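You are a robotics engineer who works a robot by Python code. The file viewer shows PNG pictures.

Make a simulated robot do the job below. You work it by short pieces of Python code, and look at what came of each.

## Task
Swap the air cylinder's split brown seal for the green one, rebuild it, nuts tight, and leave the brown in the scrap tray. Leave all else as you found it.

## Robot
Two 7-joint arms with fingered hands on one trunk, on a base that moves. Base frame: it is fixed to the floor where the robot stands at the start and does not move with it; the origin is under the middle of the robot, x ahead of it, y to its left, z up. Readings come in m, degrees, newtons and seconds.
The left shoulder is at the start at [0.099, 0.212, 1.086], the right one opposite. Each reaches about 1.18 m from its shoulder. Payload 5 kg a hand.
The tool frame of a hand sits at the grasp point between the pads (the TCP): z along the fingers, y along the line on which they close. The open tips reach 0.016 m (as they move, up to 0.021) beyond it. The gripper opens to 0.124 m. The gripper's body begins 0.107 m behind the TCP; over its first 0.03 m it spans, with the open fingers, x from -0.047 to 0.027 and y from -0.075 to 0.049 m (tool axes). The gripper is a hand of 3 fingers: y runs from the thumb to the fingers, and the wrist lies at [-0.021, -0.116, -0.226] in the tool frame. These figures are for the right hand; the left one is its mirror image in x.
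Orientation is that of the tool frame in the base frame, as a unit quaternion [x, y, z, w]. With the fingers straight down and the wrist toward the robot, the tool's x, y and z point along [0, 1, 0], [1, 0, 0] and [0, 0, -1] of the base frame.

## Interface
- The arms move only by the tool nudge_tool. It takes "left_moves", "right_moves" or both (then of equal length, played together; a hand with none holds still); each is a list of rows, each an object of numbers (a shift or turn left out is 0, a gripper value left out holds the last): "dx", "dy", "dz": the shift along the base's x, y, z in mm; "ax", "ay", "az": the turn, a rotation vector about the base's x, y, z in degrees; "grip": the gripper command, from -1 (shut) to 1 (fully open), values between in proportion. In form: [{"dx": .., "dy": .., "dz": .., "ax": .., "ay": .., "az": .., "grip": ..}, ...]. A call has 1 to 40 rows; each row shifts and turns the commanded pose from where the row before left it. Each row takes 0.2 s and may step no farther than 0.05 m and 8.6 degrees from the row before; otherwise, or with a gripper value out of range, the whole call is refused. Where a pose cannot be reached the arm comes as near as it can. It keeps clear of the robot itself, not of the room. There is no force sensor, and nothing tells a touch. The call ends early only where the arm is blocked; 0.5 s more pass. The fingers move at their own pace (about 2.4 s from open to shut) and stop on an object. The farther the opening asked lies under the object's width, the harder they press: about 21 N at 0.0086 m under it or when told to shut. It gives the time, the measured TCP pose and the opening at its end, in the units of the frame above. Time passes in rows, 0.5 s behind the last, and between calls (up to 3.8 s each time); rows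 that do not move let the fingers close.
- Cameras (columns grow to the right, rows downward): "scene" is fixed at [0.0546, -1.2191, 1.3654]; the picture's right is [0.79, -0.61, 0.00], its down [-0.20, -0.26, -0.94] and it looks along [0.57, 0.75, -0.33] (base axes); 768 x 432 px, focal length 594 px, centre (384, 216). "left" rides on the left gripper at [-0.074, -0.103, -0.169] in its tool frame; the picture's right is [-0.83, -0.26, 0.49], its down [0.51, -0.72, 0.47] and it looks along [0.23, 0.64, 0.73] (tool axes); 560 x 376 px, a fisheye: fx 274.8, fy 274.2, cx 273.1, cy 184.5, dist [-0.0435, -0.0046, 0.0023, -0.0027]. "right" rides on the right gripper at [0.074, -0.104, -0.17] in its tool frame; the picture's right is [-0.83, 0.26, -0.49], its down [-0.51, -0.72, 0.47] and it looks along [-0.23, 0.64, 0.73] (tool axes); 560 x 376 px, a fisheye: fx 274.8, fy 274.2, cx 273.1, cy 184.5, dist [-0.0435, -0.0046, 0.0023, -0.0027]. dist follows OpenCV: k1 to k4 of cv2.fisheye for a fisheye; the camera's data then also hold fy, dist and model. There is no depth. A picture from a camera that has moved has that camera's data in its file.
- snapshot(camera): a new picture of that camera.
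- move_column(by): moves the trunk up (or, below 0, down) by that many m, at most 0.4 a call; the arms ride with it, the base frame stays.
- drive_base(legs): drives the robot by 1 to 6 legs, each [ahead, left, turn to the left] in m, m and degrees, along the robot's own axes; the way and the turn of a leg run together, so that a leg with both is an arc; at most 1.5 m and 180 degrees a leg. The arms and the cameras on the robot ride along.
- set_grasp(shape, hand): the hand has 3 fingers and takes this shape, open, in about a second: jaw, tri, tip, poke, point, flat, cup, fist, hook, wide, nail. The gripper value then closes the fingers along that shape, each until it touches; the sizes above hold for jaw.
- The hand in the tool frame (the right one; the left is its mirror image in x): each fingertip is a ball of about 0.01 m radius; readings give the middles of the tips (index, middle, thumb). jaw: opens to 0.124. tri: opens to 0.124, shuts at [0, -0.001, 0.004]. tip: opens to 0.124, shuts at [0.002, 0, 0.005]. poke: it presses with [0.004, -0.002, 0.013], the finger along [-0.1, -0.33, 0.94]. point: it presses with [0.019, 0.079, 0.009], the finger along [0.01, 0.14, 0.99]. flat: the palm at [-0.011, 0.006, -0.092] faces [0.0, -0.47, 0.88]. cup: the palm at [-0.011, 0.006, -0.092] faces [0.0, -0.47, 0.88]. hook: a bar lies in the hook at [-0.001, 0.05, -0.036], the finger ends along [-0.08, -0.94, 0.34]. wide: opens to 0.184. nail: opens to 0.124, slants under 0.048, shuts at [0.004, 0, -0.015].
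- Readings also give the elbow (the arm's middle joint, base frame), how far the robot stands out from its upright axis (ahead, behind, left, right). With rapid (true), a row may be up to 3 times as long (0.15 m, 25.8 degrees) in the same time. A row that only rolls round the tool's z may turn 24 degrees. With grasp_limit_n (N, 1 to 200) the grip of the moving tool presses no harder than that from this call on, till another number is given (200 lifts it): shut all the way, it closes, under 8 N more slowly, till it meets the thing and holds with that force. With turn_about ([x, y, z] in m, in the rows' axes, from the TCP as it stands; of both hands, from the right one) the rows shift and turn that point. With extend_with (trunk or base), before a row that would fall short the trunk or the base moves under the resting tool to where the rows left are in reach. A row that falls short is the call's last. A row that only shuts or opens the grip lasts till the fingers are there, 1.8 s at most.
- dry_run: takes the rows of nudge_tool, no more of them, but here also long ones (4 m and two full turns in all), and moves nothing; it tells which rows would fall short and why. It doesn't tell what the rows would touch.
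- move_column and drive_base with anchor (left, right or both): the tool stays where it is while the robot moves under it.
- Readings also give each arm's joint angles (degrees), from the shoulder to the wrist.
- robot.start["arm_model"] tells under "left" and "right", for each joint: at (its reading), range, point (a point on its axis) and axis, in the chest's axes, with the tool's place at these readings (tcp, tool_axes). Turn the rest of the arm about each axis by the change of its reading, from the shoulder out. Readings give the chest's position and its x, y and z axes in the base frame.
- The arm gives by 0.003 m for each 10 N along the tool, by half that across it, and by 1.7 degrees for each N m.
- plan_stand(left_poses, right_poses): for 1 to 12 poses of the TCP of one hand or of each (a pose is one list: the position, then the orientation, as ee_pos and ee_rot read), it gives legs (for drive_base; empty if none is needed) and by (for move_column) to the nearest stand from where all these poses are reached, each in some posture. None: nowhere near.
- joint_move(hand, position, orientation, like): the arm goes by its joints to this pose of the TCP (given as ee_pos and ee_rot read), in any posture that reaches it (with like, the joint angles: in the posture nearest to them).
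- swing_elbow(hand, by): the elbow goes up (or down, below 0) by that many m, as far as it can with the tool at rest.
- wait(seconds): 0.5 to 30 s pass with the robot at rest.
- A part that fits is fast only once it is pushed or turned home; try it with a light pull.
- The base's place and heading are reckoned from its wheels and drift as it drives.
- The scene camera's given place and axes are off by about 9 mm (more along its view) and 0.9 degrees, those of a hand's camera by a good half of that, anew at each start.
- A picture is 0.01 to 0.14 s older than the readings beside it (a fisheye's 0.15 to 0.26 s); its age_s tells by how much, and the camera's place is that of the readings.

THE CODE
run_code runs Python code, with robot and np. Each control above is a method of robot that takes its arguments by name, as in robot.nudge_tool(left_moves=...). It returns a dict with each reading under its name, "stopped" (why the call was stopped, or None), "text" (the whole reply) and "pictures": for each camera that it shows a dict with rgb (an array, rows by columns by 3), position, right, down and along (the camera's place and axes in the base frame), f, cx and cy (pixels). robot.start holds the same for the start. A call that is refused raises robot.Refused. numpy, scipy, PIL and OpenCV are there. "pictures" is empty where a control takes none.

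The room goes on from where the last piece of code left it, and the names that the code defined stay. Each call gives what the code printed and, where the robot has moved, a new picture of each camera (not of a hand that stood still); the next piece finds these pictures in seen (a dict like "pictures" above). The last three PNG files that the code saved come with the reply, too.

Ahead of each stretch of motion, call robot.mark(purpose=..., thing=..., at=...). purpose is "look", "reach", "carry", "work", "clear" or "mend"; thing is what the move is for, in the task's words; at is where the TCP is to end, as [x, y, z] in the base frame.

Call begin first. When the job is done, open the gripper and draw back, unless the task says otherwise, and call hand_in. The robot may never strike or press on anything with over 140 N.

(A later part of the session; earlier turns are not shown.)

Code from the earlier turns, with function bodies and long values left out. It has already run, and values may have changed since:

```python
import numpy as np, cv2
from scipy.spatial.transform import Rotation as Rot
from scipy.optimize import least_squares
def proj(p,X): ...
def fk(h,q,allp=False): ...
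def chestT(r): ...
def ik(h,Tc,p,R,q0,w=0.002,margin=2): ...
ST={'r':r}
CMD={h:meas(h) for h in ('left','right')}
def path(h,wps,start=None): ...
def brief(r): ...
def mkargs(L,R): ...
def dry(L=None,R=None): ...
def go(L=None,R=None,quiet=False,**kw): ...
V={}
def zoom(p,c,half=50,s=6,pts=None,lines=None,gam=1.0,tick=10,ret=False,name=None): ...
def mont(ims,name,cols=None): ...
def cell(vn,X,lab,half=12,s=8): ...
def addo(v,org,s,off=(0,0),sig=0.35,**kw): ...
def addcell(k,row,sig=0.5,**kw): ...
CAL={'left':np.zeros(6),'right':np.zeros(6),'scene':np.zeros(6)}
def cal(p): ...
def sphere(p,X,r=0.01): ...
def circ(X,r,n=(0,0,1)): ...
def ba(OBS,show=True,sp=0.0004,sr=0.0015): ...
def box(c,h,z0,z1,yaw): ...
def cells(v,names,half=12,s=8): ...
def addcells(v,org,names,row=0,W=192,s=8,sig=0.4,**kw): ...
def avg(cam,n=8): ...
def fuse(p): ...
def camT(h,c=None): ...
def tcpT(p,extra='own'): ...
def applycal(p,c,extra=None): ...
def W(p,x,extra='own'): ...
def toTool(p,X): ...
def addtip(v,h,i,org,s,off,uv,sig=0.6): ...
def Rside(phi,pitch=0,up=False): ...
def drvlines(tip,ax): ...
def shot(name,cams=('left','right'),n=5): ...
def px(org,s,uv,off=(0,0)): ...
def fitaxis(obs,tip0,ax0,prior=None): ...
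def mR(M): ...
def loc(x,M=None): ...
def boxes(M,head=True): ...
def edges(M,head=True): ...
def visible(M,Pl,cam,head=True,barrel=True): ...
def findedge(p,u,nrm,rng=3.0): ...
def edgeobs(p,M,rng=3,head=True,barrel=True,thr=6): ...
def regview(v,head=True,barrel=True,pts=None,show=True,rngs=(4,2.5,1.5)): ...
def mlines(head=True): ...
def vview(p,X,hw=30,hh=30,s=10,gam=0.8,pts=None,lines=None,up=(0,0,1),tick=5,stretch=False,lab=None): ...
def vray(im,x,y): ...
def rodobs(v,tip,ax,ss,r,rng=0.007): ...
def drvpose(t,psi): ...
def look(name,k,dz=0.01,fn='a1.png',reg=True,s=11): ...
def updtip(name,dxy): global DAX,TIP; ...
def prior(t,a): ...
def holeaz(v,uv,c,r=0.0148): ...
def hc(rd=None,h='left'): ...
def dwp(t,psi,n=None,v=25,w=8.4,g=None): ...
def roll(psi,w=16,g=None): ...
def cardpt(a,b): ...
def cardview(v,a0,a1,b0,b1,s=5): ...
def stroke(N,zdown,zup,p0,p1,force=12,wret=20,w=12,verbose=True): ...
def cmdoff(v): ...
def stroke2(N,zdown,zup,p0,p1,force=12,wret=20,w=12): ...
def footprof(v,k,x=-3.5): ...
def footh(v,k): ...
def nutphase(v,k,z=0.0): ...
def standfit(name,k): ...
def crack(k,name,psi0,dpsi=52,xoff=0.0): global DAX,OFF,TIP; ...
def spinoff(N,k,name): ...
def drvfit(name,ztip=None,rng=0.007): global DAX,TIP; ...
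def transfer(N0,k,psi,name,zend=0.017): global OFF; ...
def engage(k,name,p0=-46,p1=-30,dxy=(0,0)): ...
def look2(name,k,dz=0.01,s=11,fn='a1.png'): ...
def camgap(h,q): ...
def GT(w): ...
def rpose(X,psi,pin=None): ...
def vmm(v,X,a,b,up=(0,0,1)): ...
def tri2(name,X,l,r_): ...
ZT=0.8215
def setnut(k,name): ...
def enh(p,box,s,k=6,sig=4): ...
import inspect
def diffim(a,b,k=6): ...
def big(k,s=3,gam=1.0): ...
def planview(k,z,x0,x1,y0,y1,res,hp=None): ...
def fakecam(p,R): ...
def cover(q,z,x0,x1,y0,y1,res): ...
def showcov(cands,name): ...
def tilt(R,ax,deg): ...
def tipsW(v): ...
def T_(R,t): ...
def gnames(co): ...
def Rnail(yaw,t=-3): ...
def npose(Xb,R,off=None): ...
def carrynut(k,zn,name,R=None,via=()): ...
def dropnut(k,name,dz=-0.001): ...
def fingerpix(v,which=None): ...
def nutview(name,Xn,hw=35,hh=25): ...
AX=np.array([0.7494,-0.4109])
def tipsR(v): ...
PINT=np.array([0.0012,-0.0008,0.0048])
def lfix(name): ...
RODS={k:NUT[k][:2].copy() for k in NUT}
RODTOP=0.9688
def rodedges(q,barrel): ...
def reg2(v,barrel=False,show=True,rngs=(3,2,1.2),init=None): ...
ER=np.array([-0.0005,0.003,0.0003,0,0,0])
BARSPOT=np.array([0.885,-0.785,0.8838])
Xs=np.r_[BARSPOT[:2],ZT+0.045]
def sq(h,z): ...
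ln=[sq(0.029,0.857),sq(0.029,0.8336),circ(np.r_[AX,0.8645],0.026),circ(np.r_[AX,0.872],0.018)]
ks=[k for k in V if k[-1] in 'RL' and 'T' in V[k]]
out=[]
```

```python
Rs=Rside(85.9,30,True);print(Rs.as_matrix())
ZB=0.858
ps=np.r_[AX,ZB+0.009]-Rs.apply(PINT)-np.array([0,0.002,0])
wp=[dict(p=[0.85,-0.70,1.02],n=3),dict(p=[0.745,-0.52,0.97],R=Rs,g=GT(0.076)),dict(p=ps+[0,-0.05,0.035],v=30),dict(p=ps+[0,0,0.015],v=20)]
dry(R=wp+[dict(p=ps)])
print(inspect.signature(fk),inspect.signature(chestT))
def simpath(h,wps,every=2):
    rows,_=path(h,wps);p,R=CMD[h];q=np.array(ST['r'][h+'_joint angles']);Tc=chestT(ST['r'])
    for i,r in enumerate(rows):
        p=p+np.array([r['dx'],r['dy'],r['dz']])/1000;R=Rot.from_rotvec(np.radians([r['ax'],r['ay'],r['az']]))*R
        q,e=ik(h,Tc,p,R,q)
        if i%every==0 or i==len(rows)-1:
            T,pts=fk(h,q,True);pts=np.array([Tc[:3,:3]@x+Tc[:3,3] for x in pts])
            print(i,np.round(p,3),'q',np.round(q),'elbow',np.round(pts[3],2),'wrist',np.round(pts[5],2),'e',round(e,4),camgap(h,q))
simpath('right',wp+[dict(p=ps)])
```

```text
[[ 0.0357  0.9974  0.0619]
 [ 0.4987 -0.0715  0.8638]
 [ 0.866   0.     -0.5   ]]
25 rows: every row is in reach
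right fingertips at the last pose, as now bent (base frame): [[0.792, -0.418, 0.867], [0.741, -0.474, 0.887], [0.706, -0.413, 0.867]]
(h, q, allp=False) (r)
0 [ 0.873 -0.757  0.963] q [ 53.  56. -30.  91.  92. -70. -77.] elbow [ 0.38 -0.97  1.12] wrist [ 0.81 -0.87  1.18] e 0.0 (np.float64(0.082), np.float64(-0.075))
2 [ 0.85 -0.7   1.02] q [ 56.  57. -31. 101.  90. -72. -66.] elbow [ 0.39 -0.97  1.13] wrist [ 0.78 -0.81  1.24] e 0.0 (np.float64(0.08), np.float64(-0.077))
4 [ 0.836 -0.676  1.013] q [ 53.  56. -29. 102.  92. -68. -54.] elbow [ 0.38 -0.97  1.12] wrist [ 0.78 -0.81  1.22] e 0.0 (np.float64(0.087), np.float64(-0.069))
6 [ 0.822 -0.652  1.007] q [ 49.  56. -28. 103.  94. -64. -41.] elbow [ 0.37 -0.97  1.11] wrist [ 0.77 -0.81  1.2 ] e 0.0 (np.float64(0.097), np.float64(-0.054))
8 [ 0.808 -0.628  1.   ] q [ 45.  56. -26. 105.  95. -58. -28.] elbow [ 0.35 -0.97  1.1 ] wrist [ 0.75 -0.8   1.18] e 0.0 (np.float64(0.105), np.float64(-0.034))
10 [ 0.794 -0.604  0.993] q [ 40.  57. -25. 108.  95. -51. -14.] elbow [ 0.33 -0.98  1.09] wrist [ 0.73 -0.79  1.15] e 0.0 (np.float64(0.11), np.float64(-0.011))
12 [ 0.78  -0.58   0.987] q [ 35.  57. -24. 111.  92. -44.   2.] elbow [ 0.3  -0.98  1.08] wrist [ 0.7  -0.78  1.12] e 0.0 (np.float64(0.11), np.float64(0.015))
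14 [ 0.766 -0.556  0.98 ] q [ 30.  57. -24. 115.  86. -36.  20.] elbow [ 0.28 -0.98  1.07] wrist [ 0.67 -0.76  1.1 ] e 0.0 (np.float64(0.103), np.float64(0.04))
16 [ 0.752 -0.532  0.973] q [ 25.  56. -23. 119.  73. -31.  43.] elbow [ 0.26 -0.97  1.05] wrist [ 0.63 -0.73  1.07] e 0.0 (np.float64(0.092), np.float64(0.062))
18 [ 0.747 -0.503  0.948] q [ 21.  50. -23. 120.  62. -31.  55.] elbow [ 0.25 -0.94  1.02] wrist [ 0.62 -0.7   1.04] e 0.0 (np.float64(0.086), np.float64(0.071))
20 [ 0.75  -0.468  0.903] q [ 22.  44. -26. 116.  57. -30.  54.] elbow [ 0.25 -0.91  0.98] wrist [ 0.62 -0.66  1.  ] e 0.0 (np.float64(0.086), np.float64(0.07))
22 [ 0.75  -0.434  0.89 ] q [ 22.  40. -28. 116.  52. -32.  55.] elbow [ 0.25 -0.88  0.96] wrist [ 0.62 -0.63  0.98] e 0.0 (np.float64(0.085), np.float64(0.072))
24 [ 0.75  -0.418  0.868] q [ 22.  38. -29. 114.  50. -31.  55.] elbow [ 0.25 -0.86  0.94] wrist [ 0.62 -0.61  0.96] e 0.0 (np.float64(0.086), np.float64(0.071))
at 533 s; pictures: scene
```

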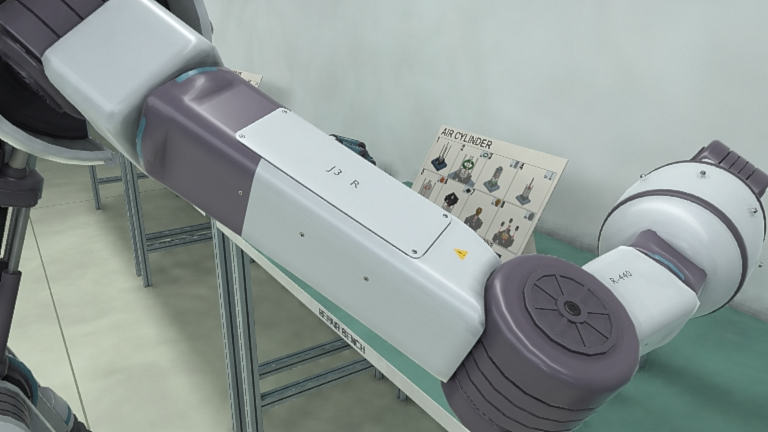

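```python
robot.mark(purpose="reach",thing="brown seal",at=list(ps))
wp[-1]=dict(p=ps+[0,0,0.012],n=4)
go(R=wp+[dict(n=2)],grasp_limit_n=12)
shot('113');reg2('113L',False);reg2('113R',False,init=ER)
print(tipsR('113'),ST['r']['right_fingertips'])
Xh=np.r_[AX,0.866]
def sealview(nm,hw=70,hh=50,s=7,X=None):
    X=Xh if X is None else X
    return [vview(nm+c,X,hw,hh,s,stretch=True,pts=[Xh],lines=[sphere(V[nm+c],x,0.0095) for x in tipsR(nm)]) for c in 'LR']
mont(sealview('113'),'a1.png')
```

```text
t 538.4 stopped: None chest [0.1735, -0.3723, 1.3359]
left [ 0.7539 -0.2394  1.0259] err mm [ 1.2 -1.7  0.9] deg [ 0.01 -0.05  0.08] w 0.0237 q [109.7, 46.5, -143.4, 133.9, -45.6, -94.1, 125.6]
right [ 0.75   -0.4198  0.8824] err mm [ 0.1 -2.1  2. ] deg [0.21 0.12 0.15] w 0.0763 q [21.8, 37.7, -28.0, 114.9, 49.9, -32.4, 55.3]
113L n 109 rods 67 med 0.15 E [-0.8 -0.4  0.4] [ 0.07 -0.04  0.02]
113R n 33 rods 6 med 0.33 E [-2.   0.6  0.5] [-0.07 -0.06 -0.01]
[array([ 0.796 , -0.4181,  0.881 ]), array([ 0.7401, -0.474 ,  0.9015]), array([ 0.7002, -0.412 ,  0.8816])] [[0.0001, 0.0469, 0.0044], [-0.0118, -0.005, -0.0576], [0.0004, -0.0491, 0.0036]]
at 538 s; pictures: scene, right, a1.png
```

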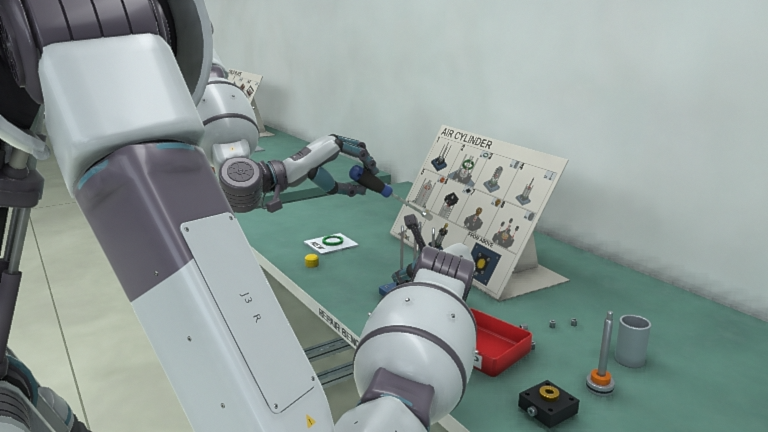

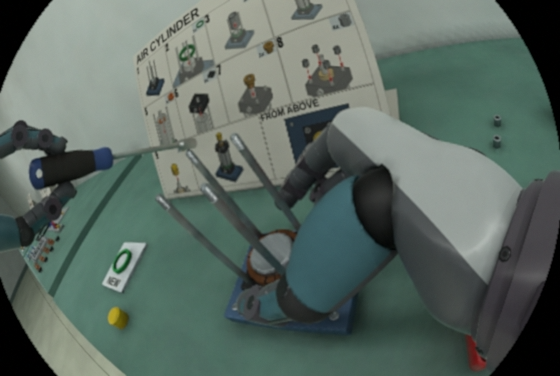

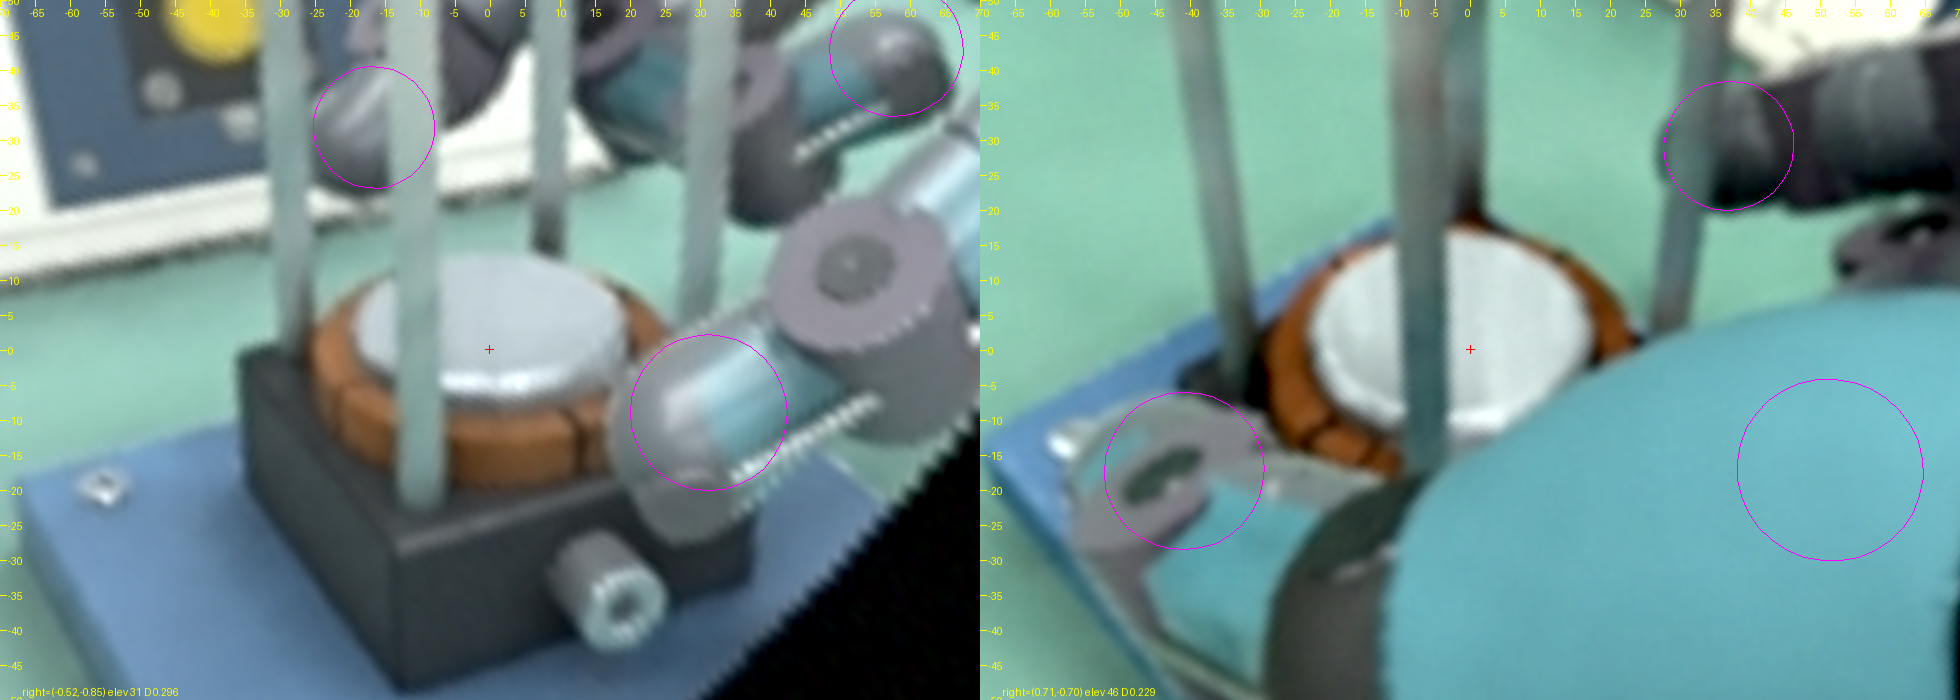

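```python
V['113R']['extra']=ER.copy()
tops=[np.r_[RODS[k],RODTOP] for k in ('FL','FR','BL','BR')]
a=zoom(V['113R'],(225,225),(85,105),5,pts=tops+[np.r_[AX,0.872]],lines=[circ(np.r_[AX,0.872],0.018),sq(0.029,0.857),loc([[.0496,.0597,.8336],[.0496,-.0597,.8336],[-.0496,-.0597,.8336],[-.0496,.0597,.8336],[.0496,.0597,.8336]])])
b=vview('113L',[0.70,-0.412,0.88],35,35,12,stretch=True)
mont([a,b],'a1.png')
```

```text
at 538 s; pictures: a1.png
```

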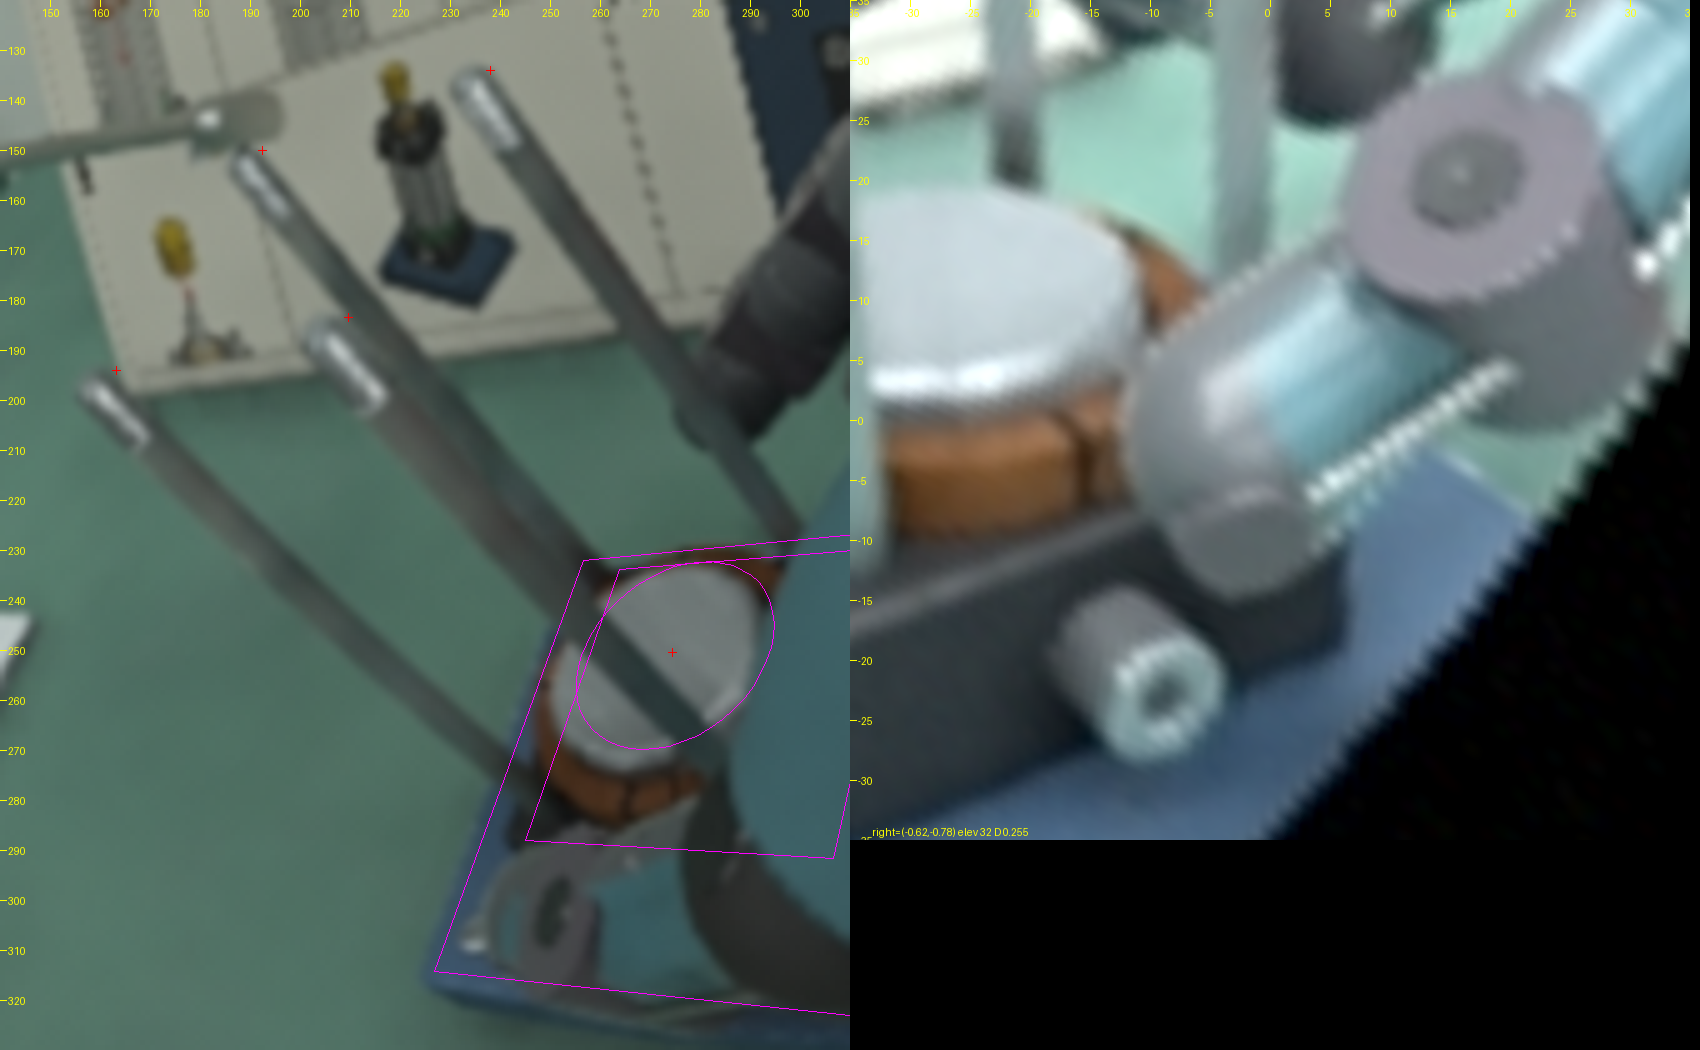

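```python
def regpts(v,pts,show=True):
    p=V[v]
    def f(e):
        q=applycal(p,CAL[p['cam']],e)
        return np.concatenate([(proj(q,X)-np.array(u))/0.5 for X,u in pts]+[e/np.r_[[0.003]*3,[0.003]*3]])
    e=least_squares(f,np.zeros(6),x_scale=0.001).x;p['extra']=e
    if show: print(v,'res',np.round(f(e)[:-6]*0.5,1),'E',np.round(e[:3]*1000,1),np.round(np.degrees(e[3:]),2))
regpts('113R',list(zip(tops,[(159.3,196.8),(204.8,186.5),(189,152),(233.8,136)]))+[(np.r_[AX,0.872],(271,251.5))])
reg2('113R',False,rngs=(1.5,1.2))
print(tipsR('113'))
mont(sealview('113'),'a1.png')
```

```text
113R res [ 0.2 -0.5 -0.1 -0.2 -0.1  0.1 -0.1  0.3  0.2  0.4] E [ 0.8  0.4 -0. ] [-0.01  0.13 -0.01]
113R n 91 rods 60 med 0.27 E [ 2.4  1.4 -1.2] [-0.03 -0.05  0.03]
[array([ 0.8004, -0.4172,  0.8792]), array([ 0.7446, -0.4732,  0.8998]), array([ 0.7046, -0.4112,  0.8799])]
at 538 s; pictures: a1.png
```

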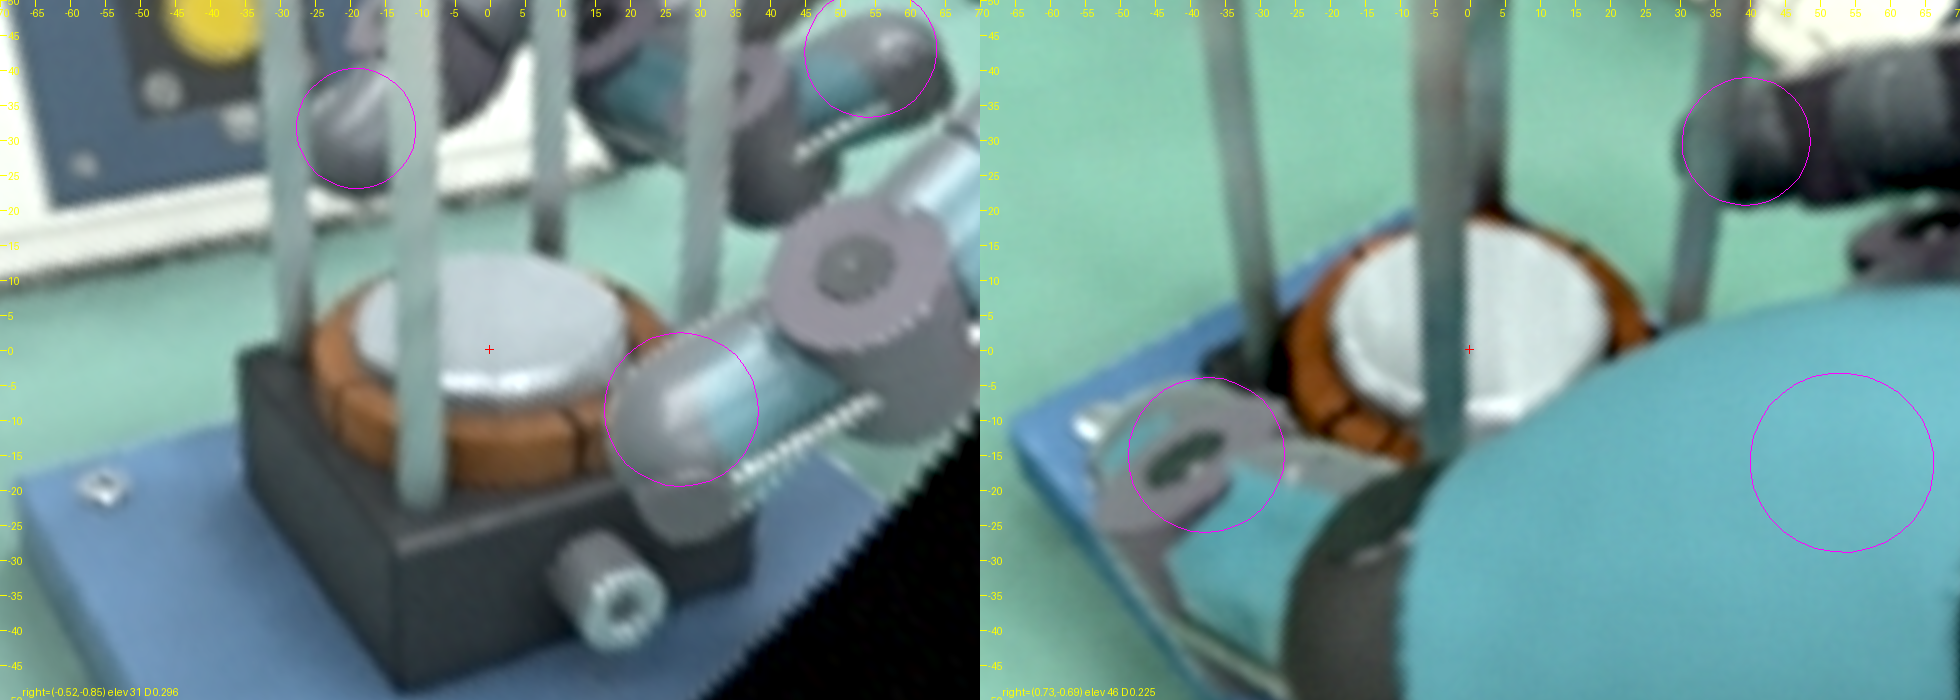

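```python
go(R=[dict(d=[-0.0016,0.0034,-0.0125],n=3),dict(n=1)])
shot('114');reg2('114L',False);reg2('114R',False,init=V['113R']['extra'])
print(tipsR('114'))
mont(sealview('114',60,42,8),'a1.png')
```

```text
t 539.3 stopped: None chest [0.1736, -0.3722, 1.3359]
left [ 0.7539 -0.2393  1.0258] err mm [ 1.2 -1.6  0.8] deg [-0.02 -0.01 -0.04] w 0.024 q [109.7, 46.5, -143.4, 133.9, -45.6, -94.1, 125.6]
right [ 0.749  -0.4161  0.868 ] err mm [ 0.7 -1.8  0.1] deg [0.21 0.12 0.15] w 0.0763 q [21.4, 37.2, -28.7, 113.6, 50.1, -31.0, 54.2]
114L n 109 rods 68 med 0.15 E [-0.5 -0.4 -0.4] [ 0.07 -0.05  0.03]
114R n 92 rods 57 med 0.22 E [2.5 0.7 2.5] [-0.02 -0.07 -0.02]
[array([ 0.7992, -0.4152,  0.8684]), array([ 0.7433, -0.4711,  0.889 ]), array([ 0.7034, -0.409 ,  0.8691])]
at 539 s; pictures: scene, right, a1.png
```

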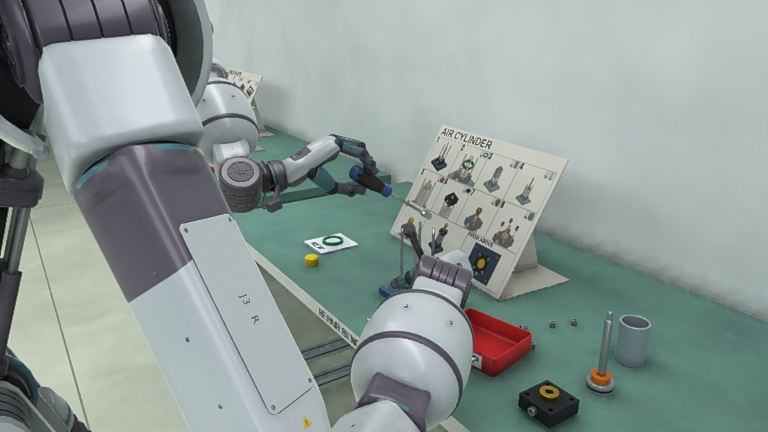

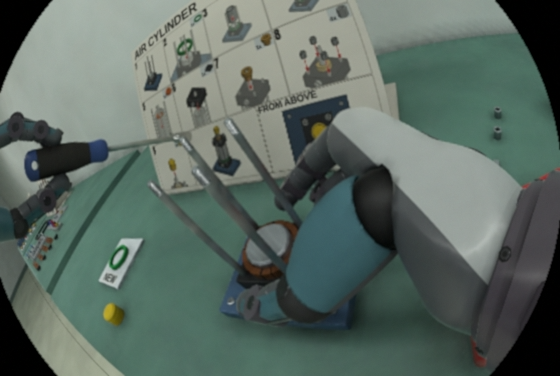

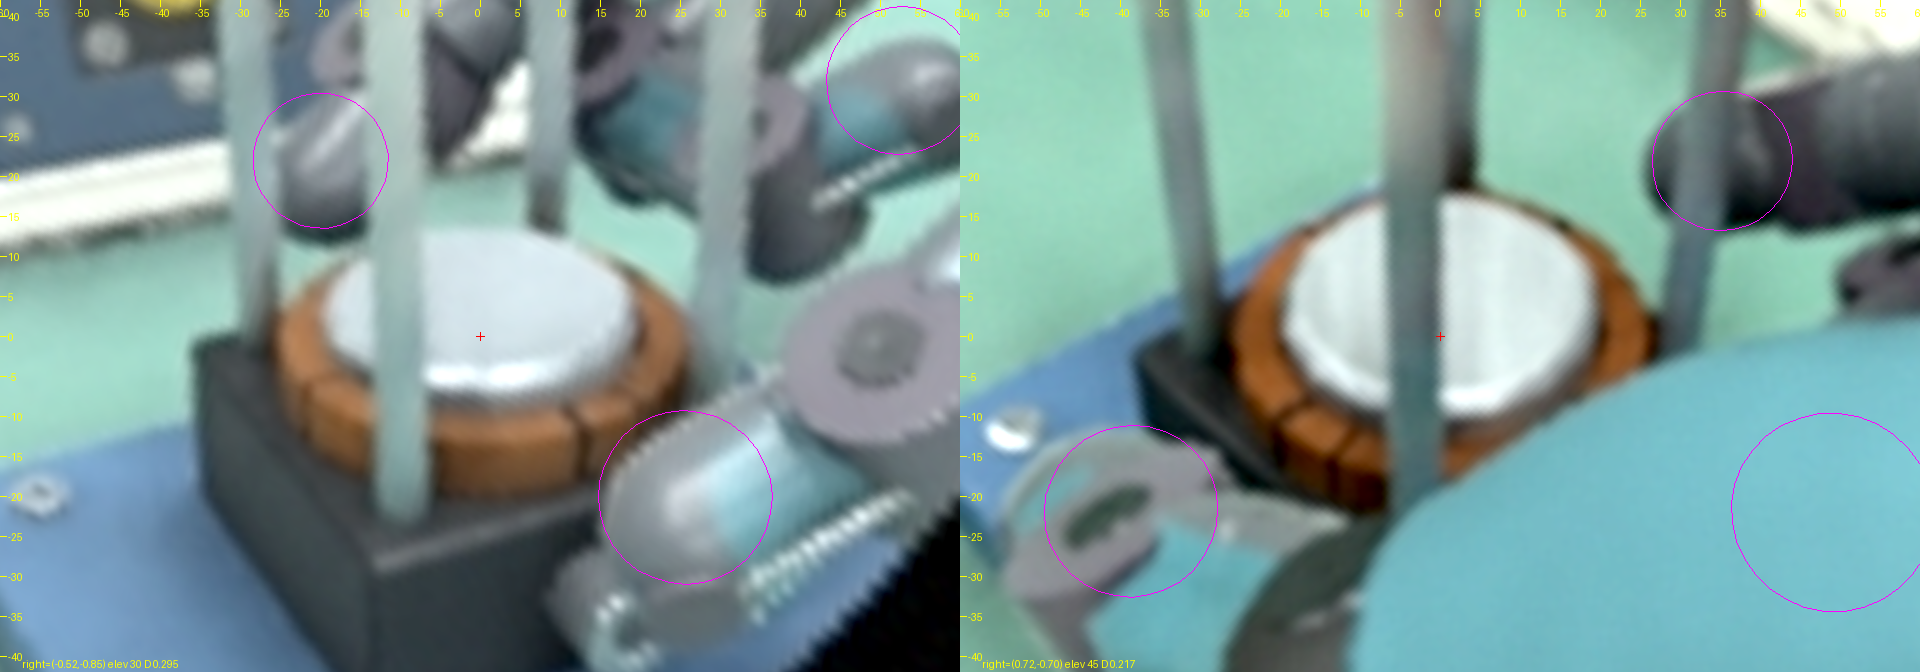

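```python
go(R=[dict(d=[-0.0006,0.001,-0.0012],n=1)],quiet=True)
go(R=[dict(n=1,g=-1)],grasp_limit_n=10);print(ST['r']['right_fingertips'])
SEALGRIP=CMD['right'];shot('115');reg2('115L',False);reg2('115R',False,init=V['114R']['extra'])
robot.mark(purpose="work",thing="brown seal",at=list(CMD['right'][0]+[0,0,0.010]))
go(R=[dict(d=[0,0,0.010],n=4)])
shot('116');reg2('116L',False);reg2('116R',False,init=V['114R']['extra'])
mont([vview(n_+c,Xh,60,42,8,stretch=True,lab=n_+c) for n_ in('115','116') for c in 'LR'],'a1.png',2)
```

```text
t 541.4 stopped: None chest [0.1738, -0.3723, 1.3359]
left [ 0.7541 -0.2394  1.0258] err mm [ 1.4 -1.7  0.8] deg [-0.02 -0.01 -0.04] w 0.024 q [109.7, 46.5, -143.4, 133.9, -45.6, -94.1, 125.6]
right [ 0.7481 -0.4153  0.8678] err mm [ 0.4 -2.   1.1] deg [0.21 0.12 0.15] w 0.0535 q [21.2, 37.1, -28.8, 113.7, 49.8, -30.9, 54.2]
[[0.0006, 0.0363, 0.0048], [-0.0123, -0.0052, -0.0588], [0.0003, -0.036, 0.0024]]
115L n 103 rods 68 med 0.16 E [-0.9 -0.2  0.3] [ 0.08 -0.04  0.02]
115R n 84 rods 56 med 0.21 E [ 2.6  1.1 -0.9] [-0.11 -0.1   0.02]
t 542.5 stopped: None chest [0.1736, -0.3723, 1.3359]
left [ 0.7539 -0.2394  1.026 ] err mm [ 1.2 -1.7  1. ] deg [-0.02 -0.01 -0.04] w 0.024 q [109.7, 46.5, -143.4, 133.9, -45.6, -94.1, 125.6]
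right [ 0.7493 -0.4152  0.8771] err mm [ 1.6 -1.9  0.4] deg [ 0.2  -0.02  0.07] w 0.0455 q [21.4, 37.0, -28.2, 114.7, 49.2, -32.2, 55.1]
116L n 102 rods 59 med 0.15 E [-0.4 -0.3 -0.5] [ 0.08 -0.05  0.03]
116R n 84 rods 59 med 0.26 E [ 2.3  1.5 -0.8] [-0.05 -0.03 -0.04]
at 543 s; pictures: scene, right, a1.png
```

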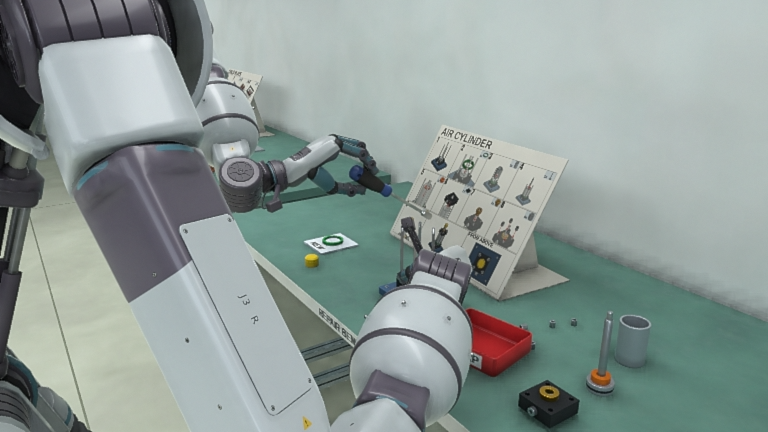

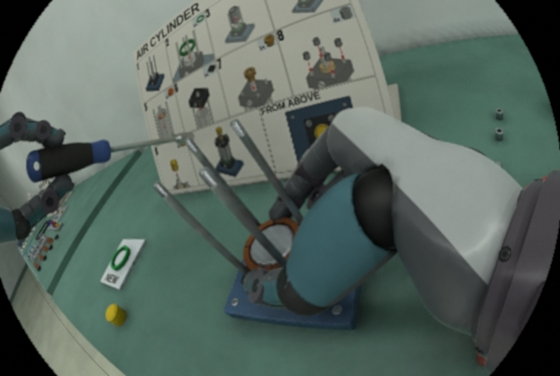

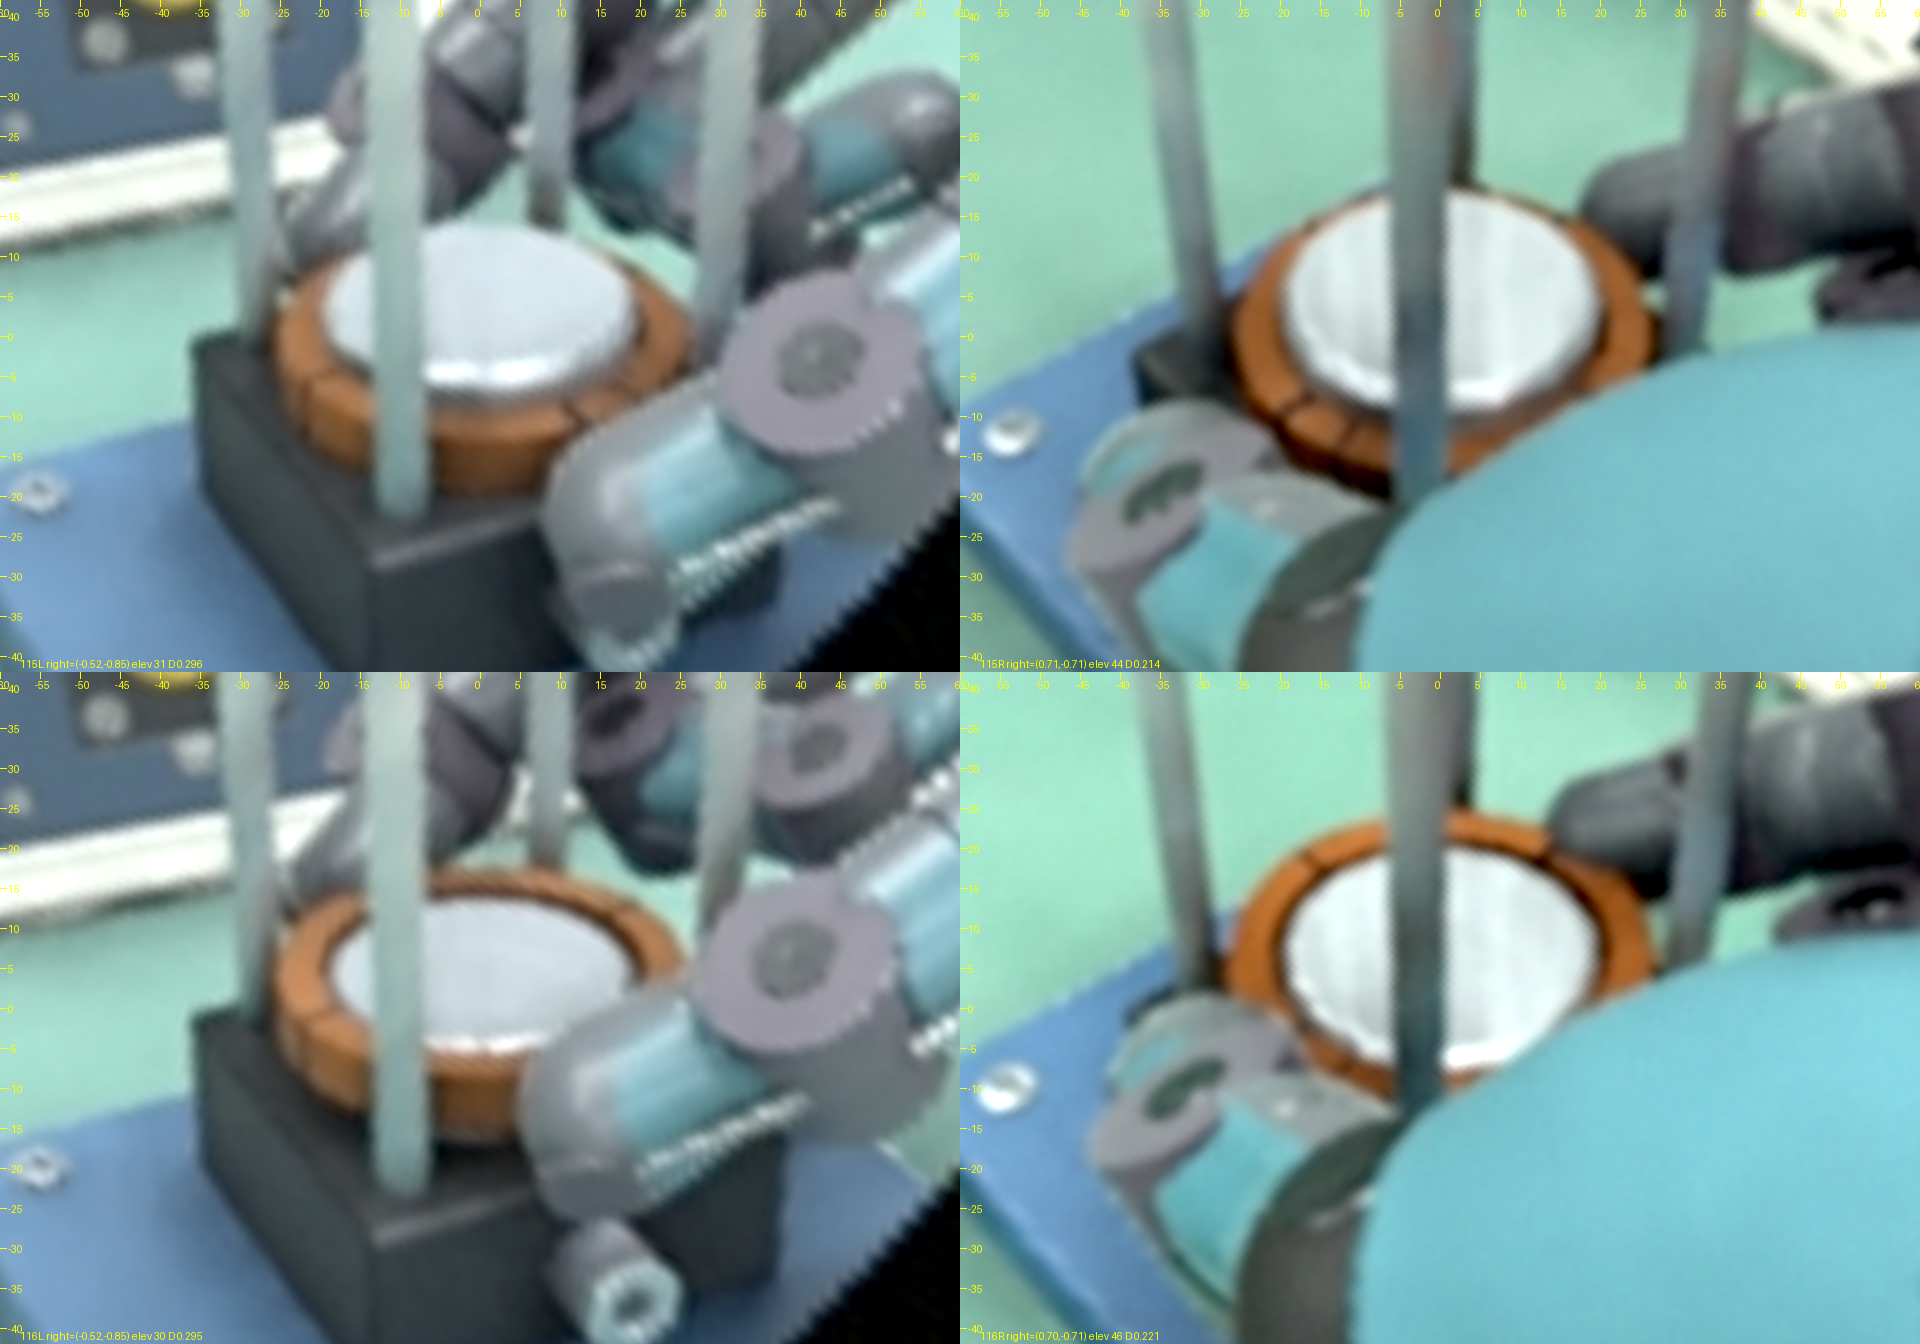

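```python
robot.mark(purpose="carry",thing="brown seal",at=list(CMD['right'][0]+[0,0,0.115]))
go(R=[dict(d=[0,0,0.008],n=2),dict(d=[0,0,0.036],n=5)])
shot('117');reg2('117L',False);reg2('117R',False,init=V['116R']['extra'])
mont([vview('117'+c,np.r_[AX,0.91],60,42,8,stretch=True) for c in 'LR'],'a1.png',2)
```

```text
t 544.3 stopped: None chest [0.1736, -0.3723, 1.3359]
left [ 0.7539 -0.2394  1.0259] err mm [ 1.2 -1.7  0.9] deg [-0.02 -0.01 -0.04] w 0.0237 q [109.7, 46.5, -143.4, 133.9, -45.6, -94.1, 125.6]
right [ 0.7476 -0.4155  0.9221] err mm [-0.1 -2.2  1.4] deg [0.21 0.12 0.15] w 0.0454 q [22.3, 37.2, -25.8, 119.1, 47.9, -37.2, 59.0]
117L n 109 rods 60 med 0.21 E [-1.2  0.1  0.1] [ 0.02 -0.03 -0.01]
117R n 72 rods 36 med 0.24 E [ 2.1  0.8 -0.6] [-0.08 -0.07 -0.05]
at 544 s; pictures: scene, right, a1.png
```

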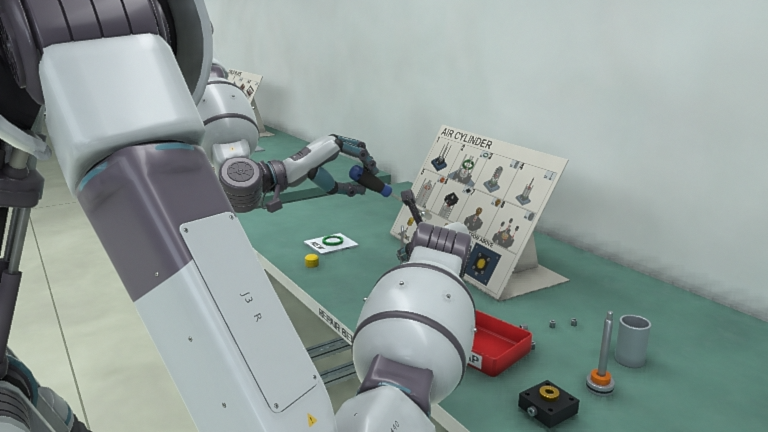

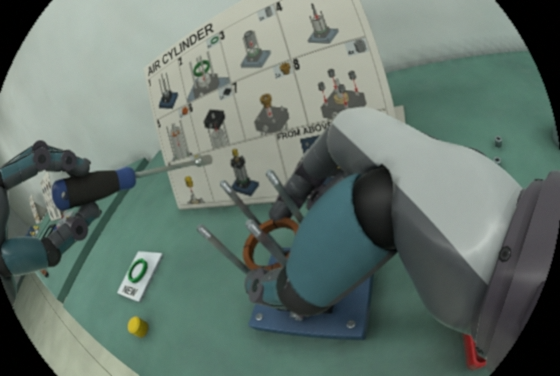

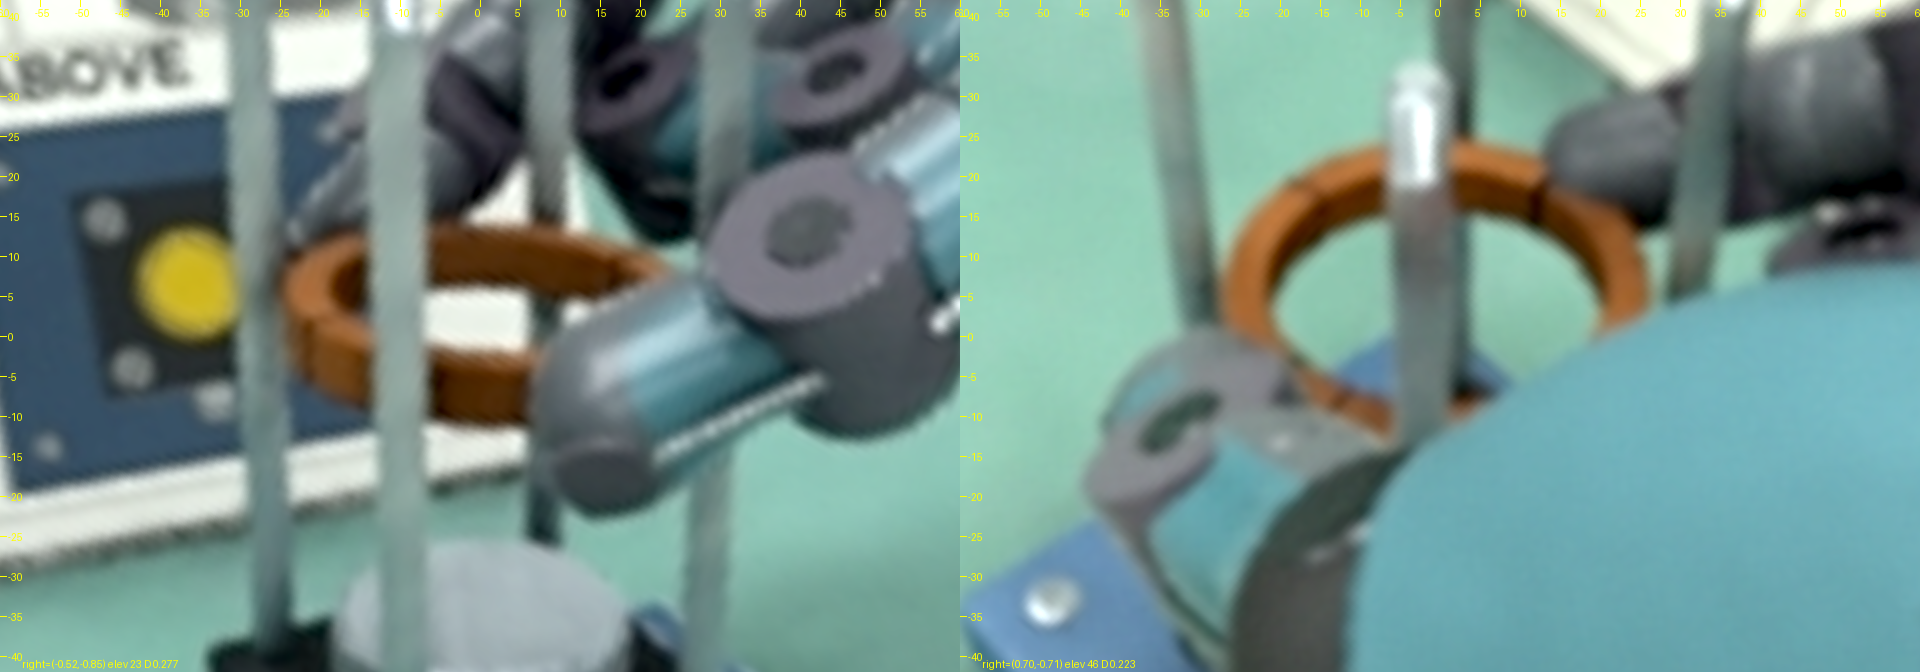

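```python
go(R=[dict(d=[0,0,0.07],n=7)])
shot('118');reg2('118L',False)
ims=[vview('118'+c,np.r_[AX,0.98],60,42,8,stretch=True) for c in 'LR']
SEALTOP=CMD['right']
if ST['r']['right_grip_width']>0.04:
    Rt=Rside(96,42,True);pt=np.array([0.7105,-0.611,0.856])-Rt.apply(PINT)-np.array([0.0015,0,0])
    robot.mark(purpose="carry",thing="brown seal",at=list(pt))
    go(R=[dict(d=[-0.004,-0.035,0.004],n=2),dict(d=[-0.012,-0.045,-0.004],n=2),dict(p=pt+[0,0.01,0.06],R=Rt,v=30),dict(p=pt+[0,0,0.02],n=2)])
    shot('119',('right',))
    tr=np.array([[0.6489,-0.5658,0.856],[0.6677,-0.6893,0.856],[0.7747,-0.6757,0.856],[0.7559,-0.5522,0.856],[0.6489,-0.5658,0.856]])
    ims+=[vview('119R',[0.7118,-0.6208,0.856],100,70,4,lines=[np.concatenate([np.linspace(tr[i],tr[i+1],10) for i in range(4)])])]
mont(ims,'a1.png',2)
```

```text
t 546.1 stopped: None chest [0.1736, -0.3722, 1.3359]
left [ 0.7539 -0.2393  1.0259] err mm [ 1.2 -1.6  0.9] deg [-0.02 -0.01 -0.04] w 0.0237 q [109.7, 46.5, -143.4, 133.9, -45.6, -94.1, 125.6]
right [ 0.7477 -0.4148  0.9922] err mm [ 0.  -1.5  1.5] deg [0.21 0.12 0.15] w 0.0454 q [25.5, 37.6, -23.1, 124.8, 47.4, -45.0, 64.5]
118L n 117 rods 70 med 0.15 E [-0.9 -0.2 -0.3] [ 0.04 -0.04  0.  ]
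t 548.7 stopped: None chest [0.1734, -0.3724, 1.3362]
left [ 0.754  -0.2395  1.0262] err mm [ 1.3 -1.8  1.2] deg [ 0.01 -0.05  0.08] w 0.0237 q [109.7, 46.5, -143.4, 133.8, -45.6, -94.1, 125.6]
right [ 0.7112 -0.6168  0.8788] err mm [ 0.9 -1.5  0.5] deg [0.41 0.01 0.21] w 0.0454 q [16.0, 60.7, -20.2, 111.8, 90.9, -32.8, 18.2]
at 549 s; pictures: scene, right, a1.png
```

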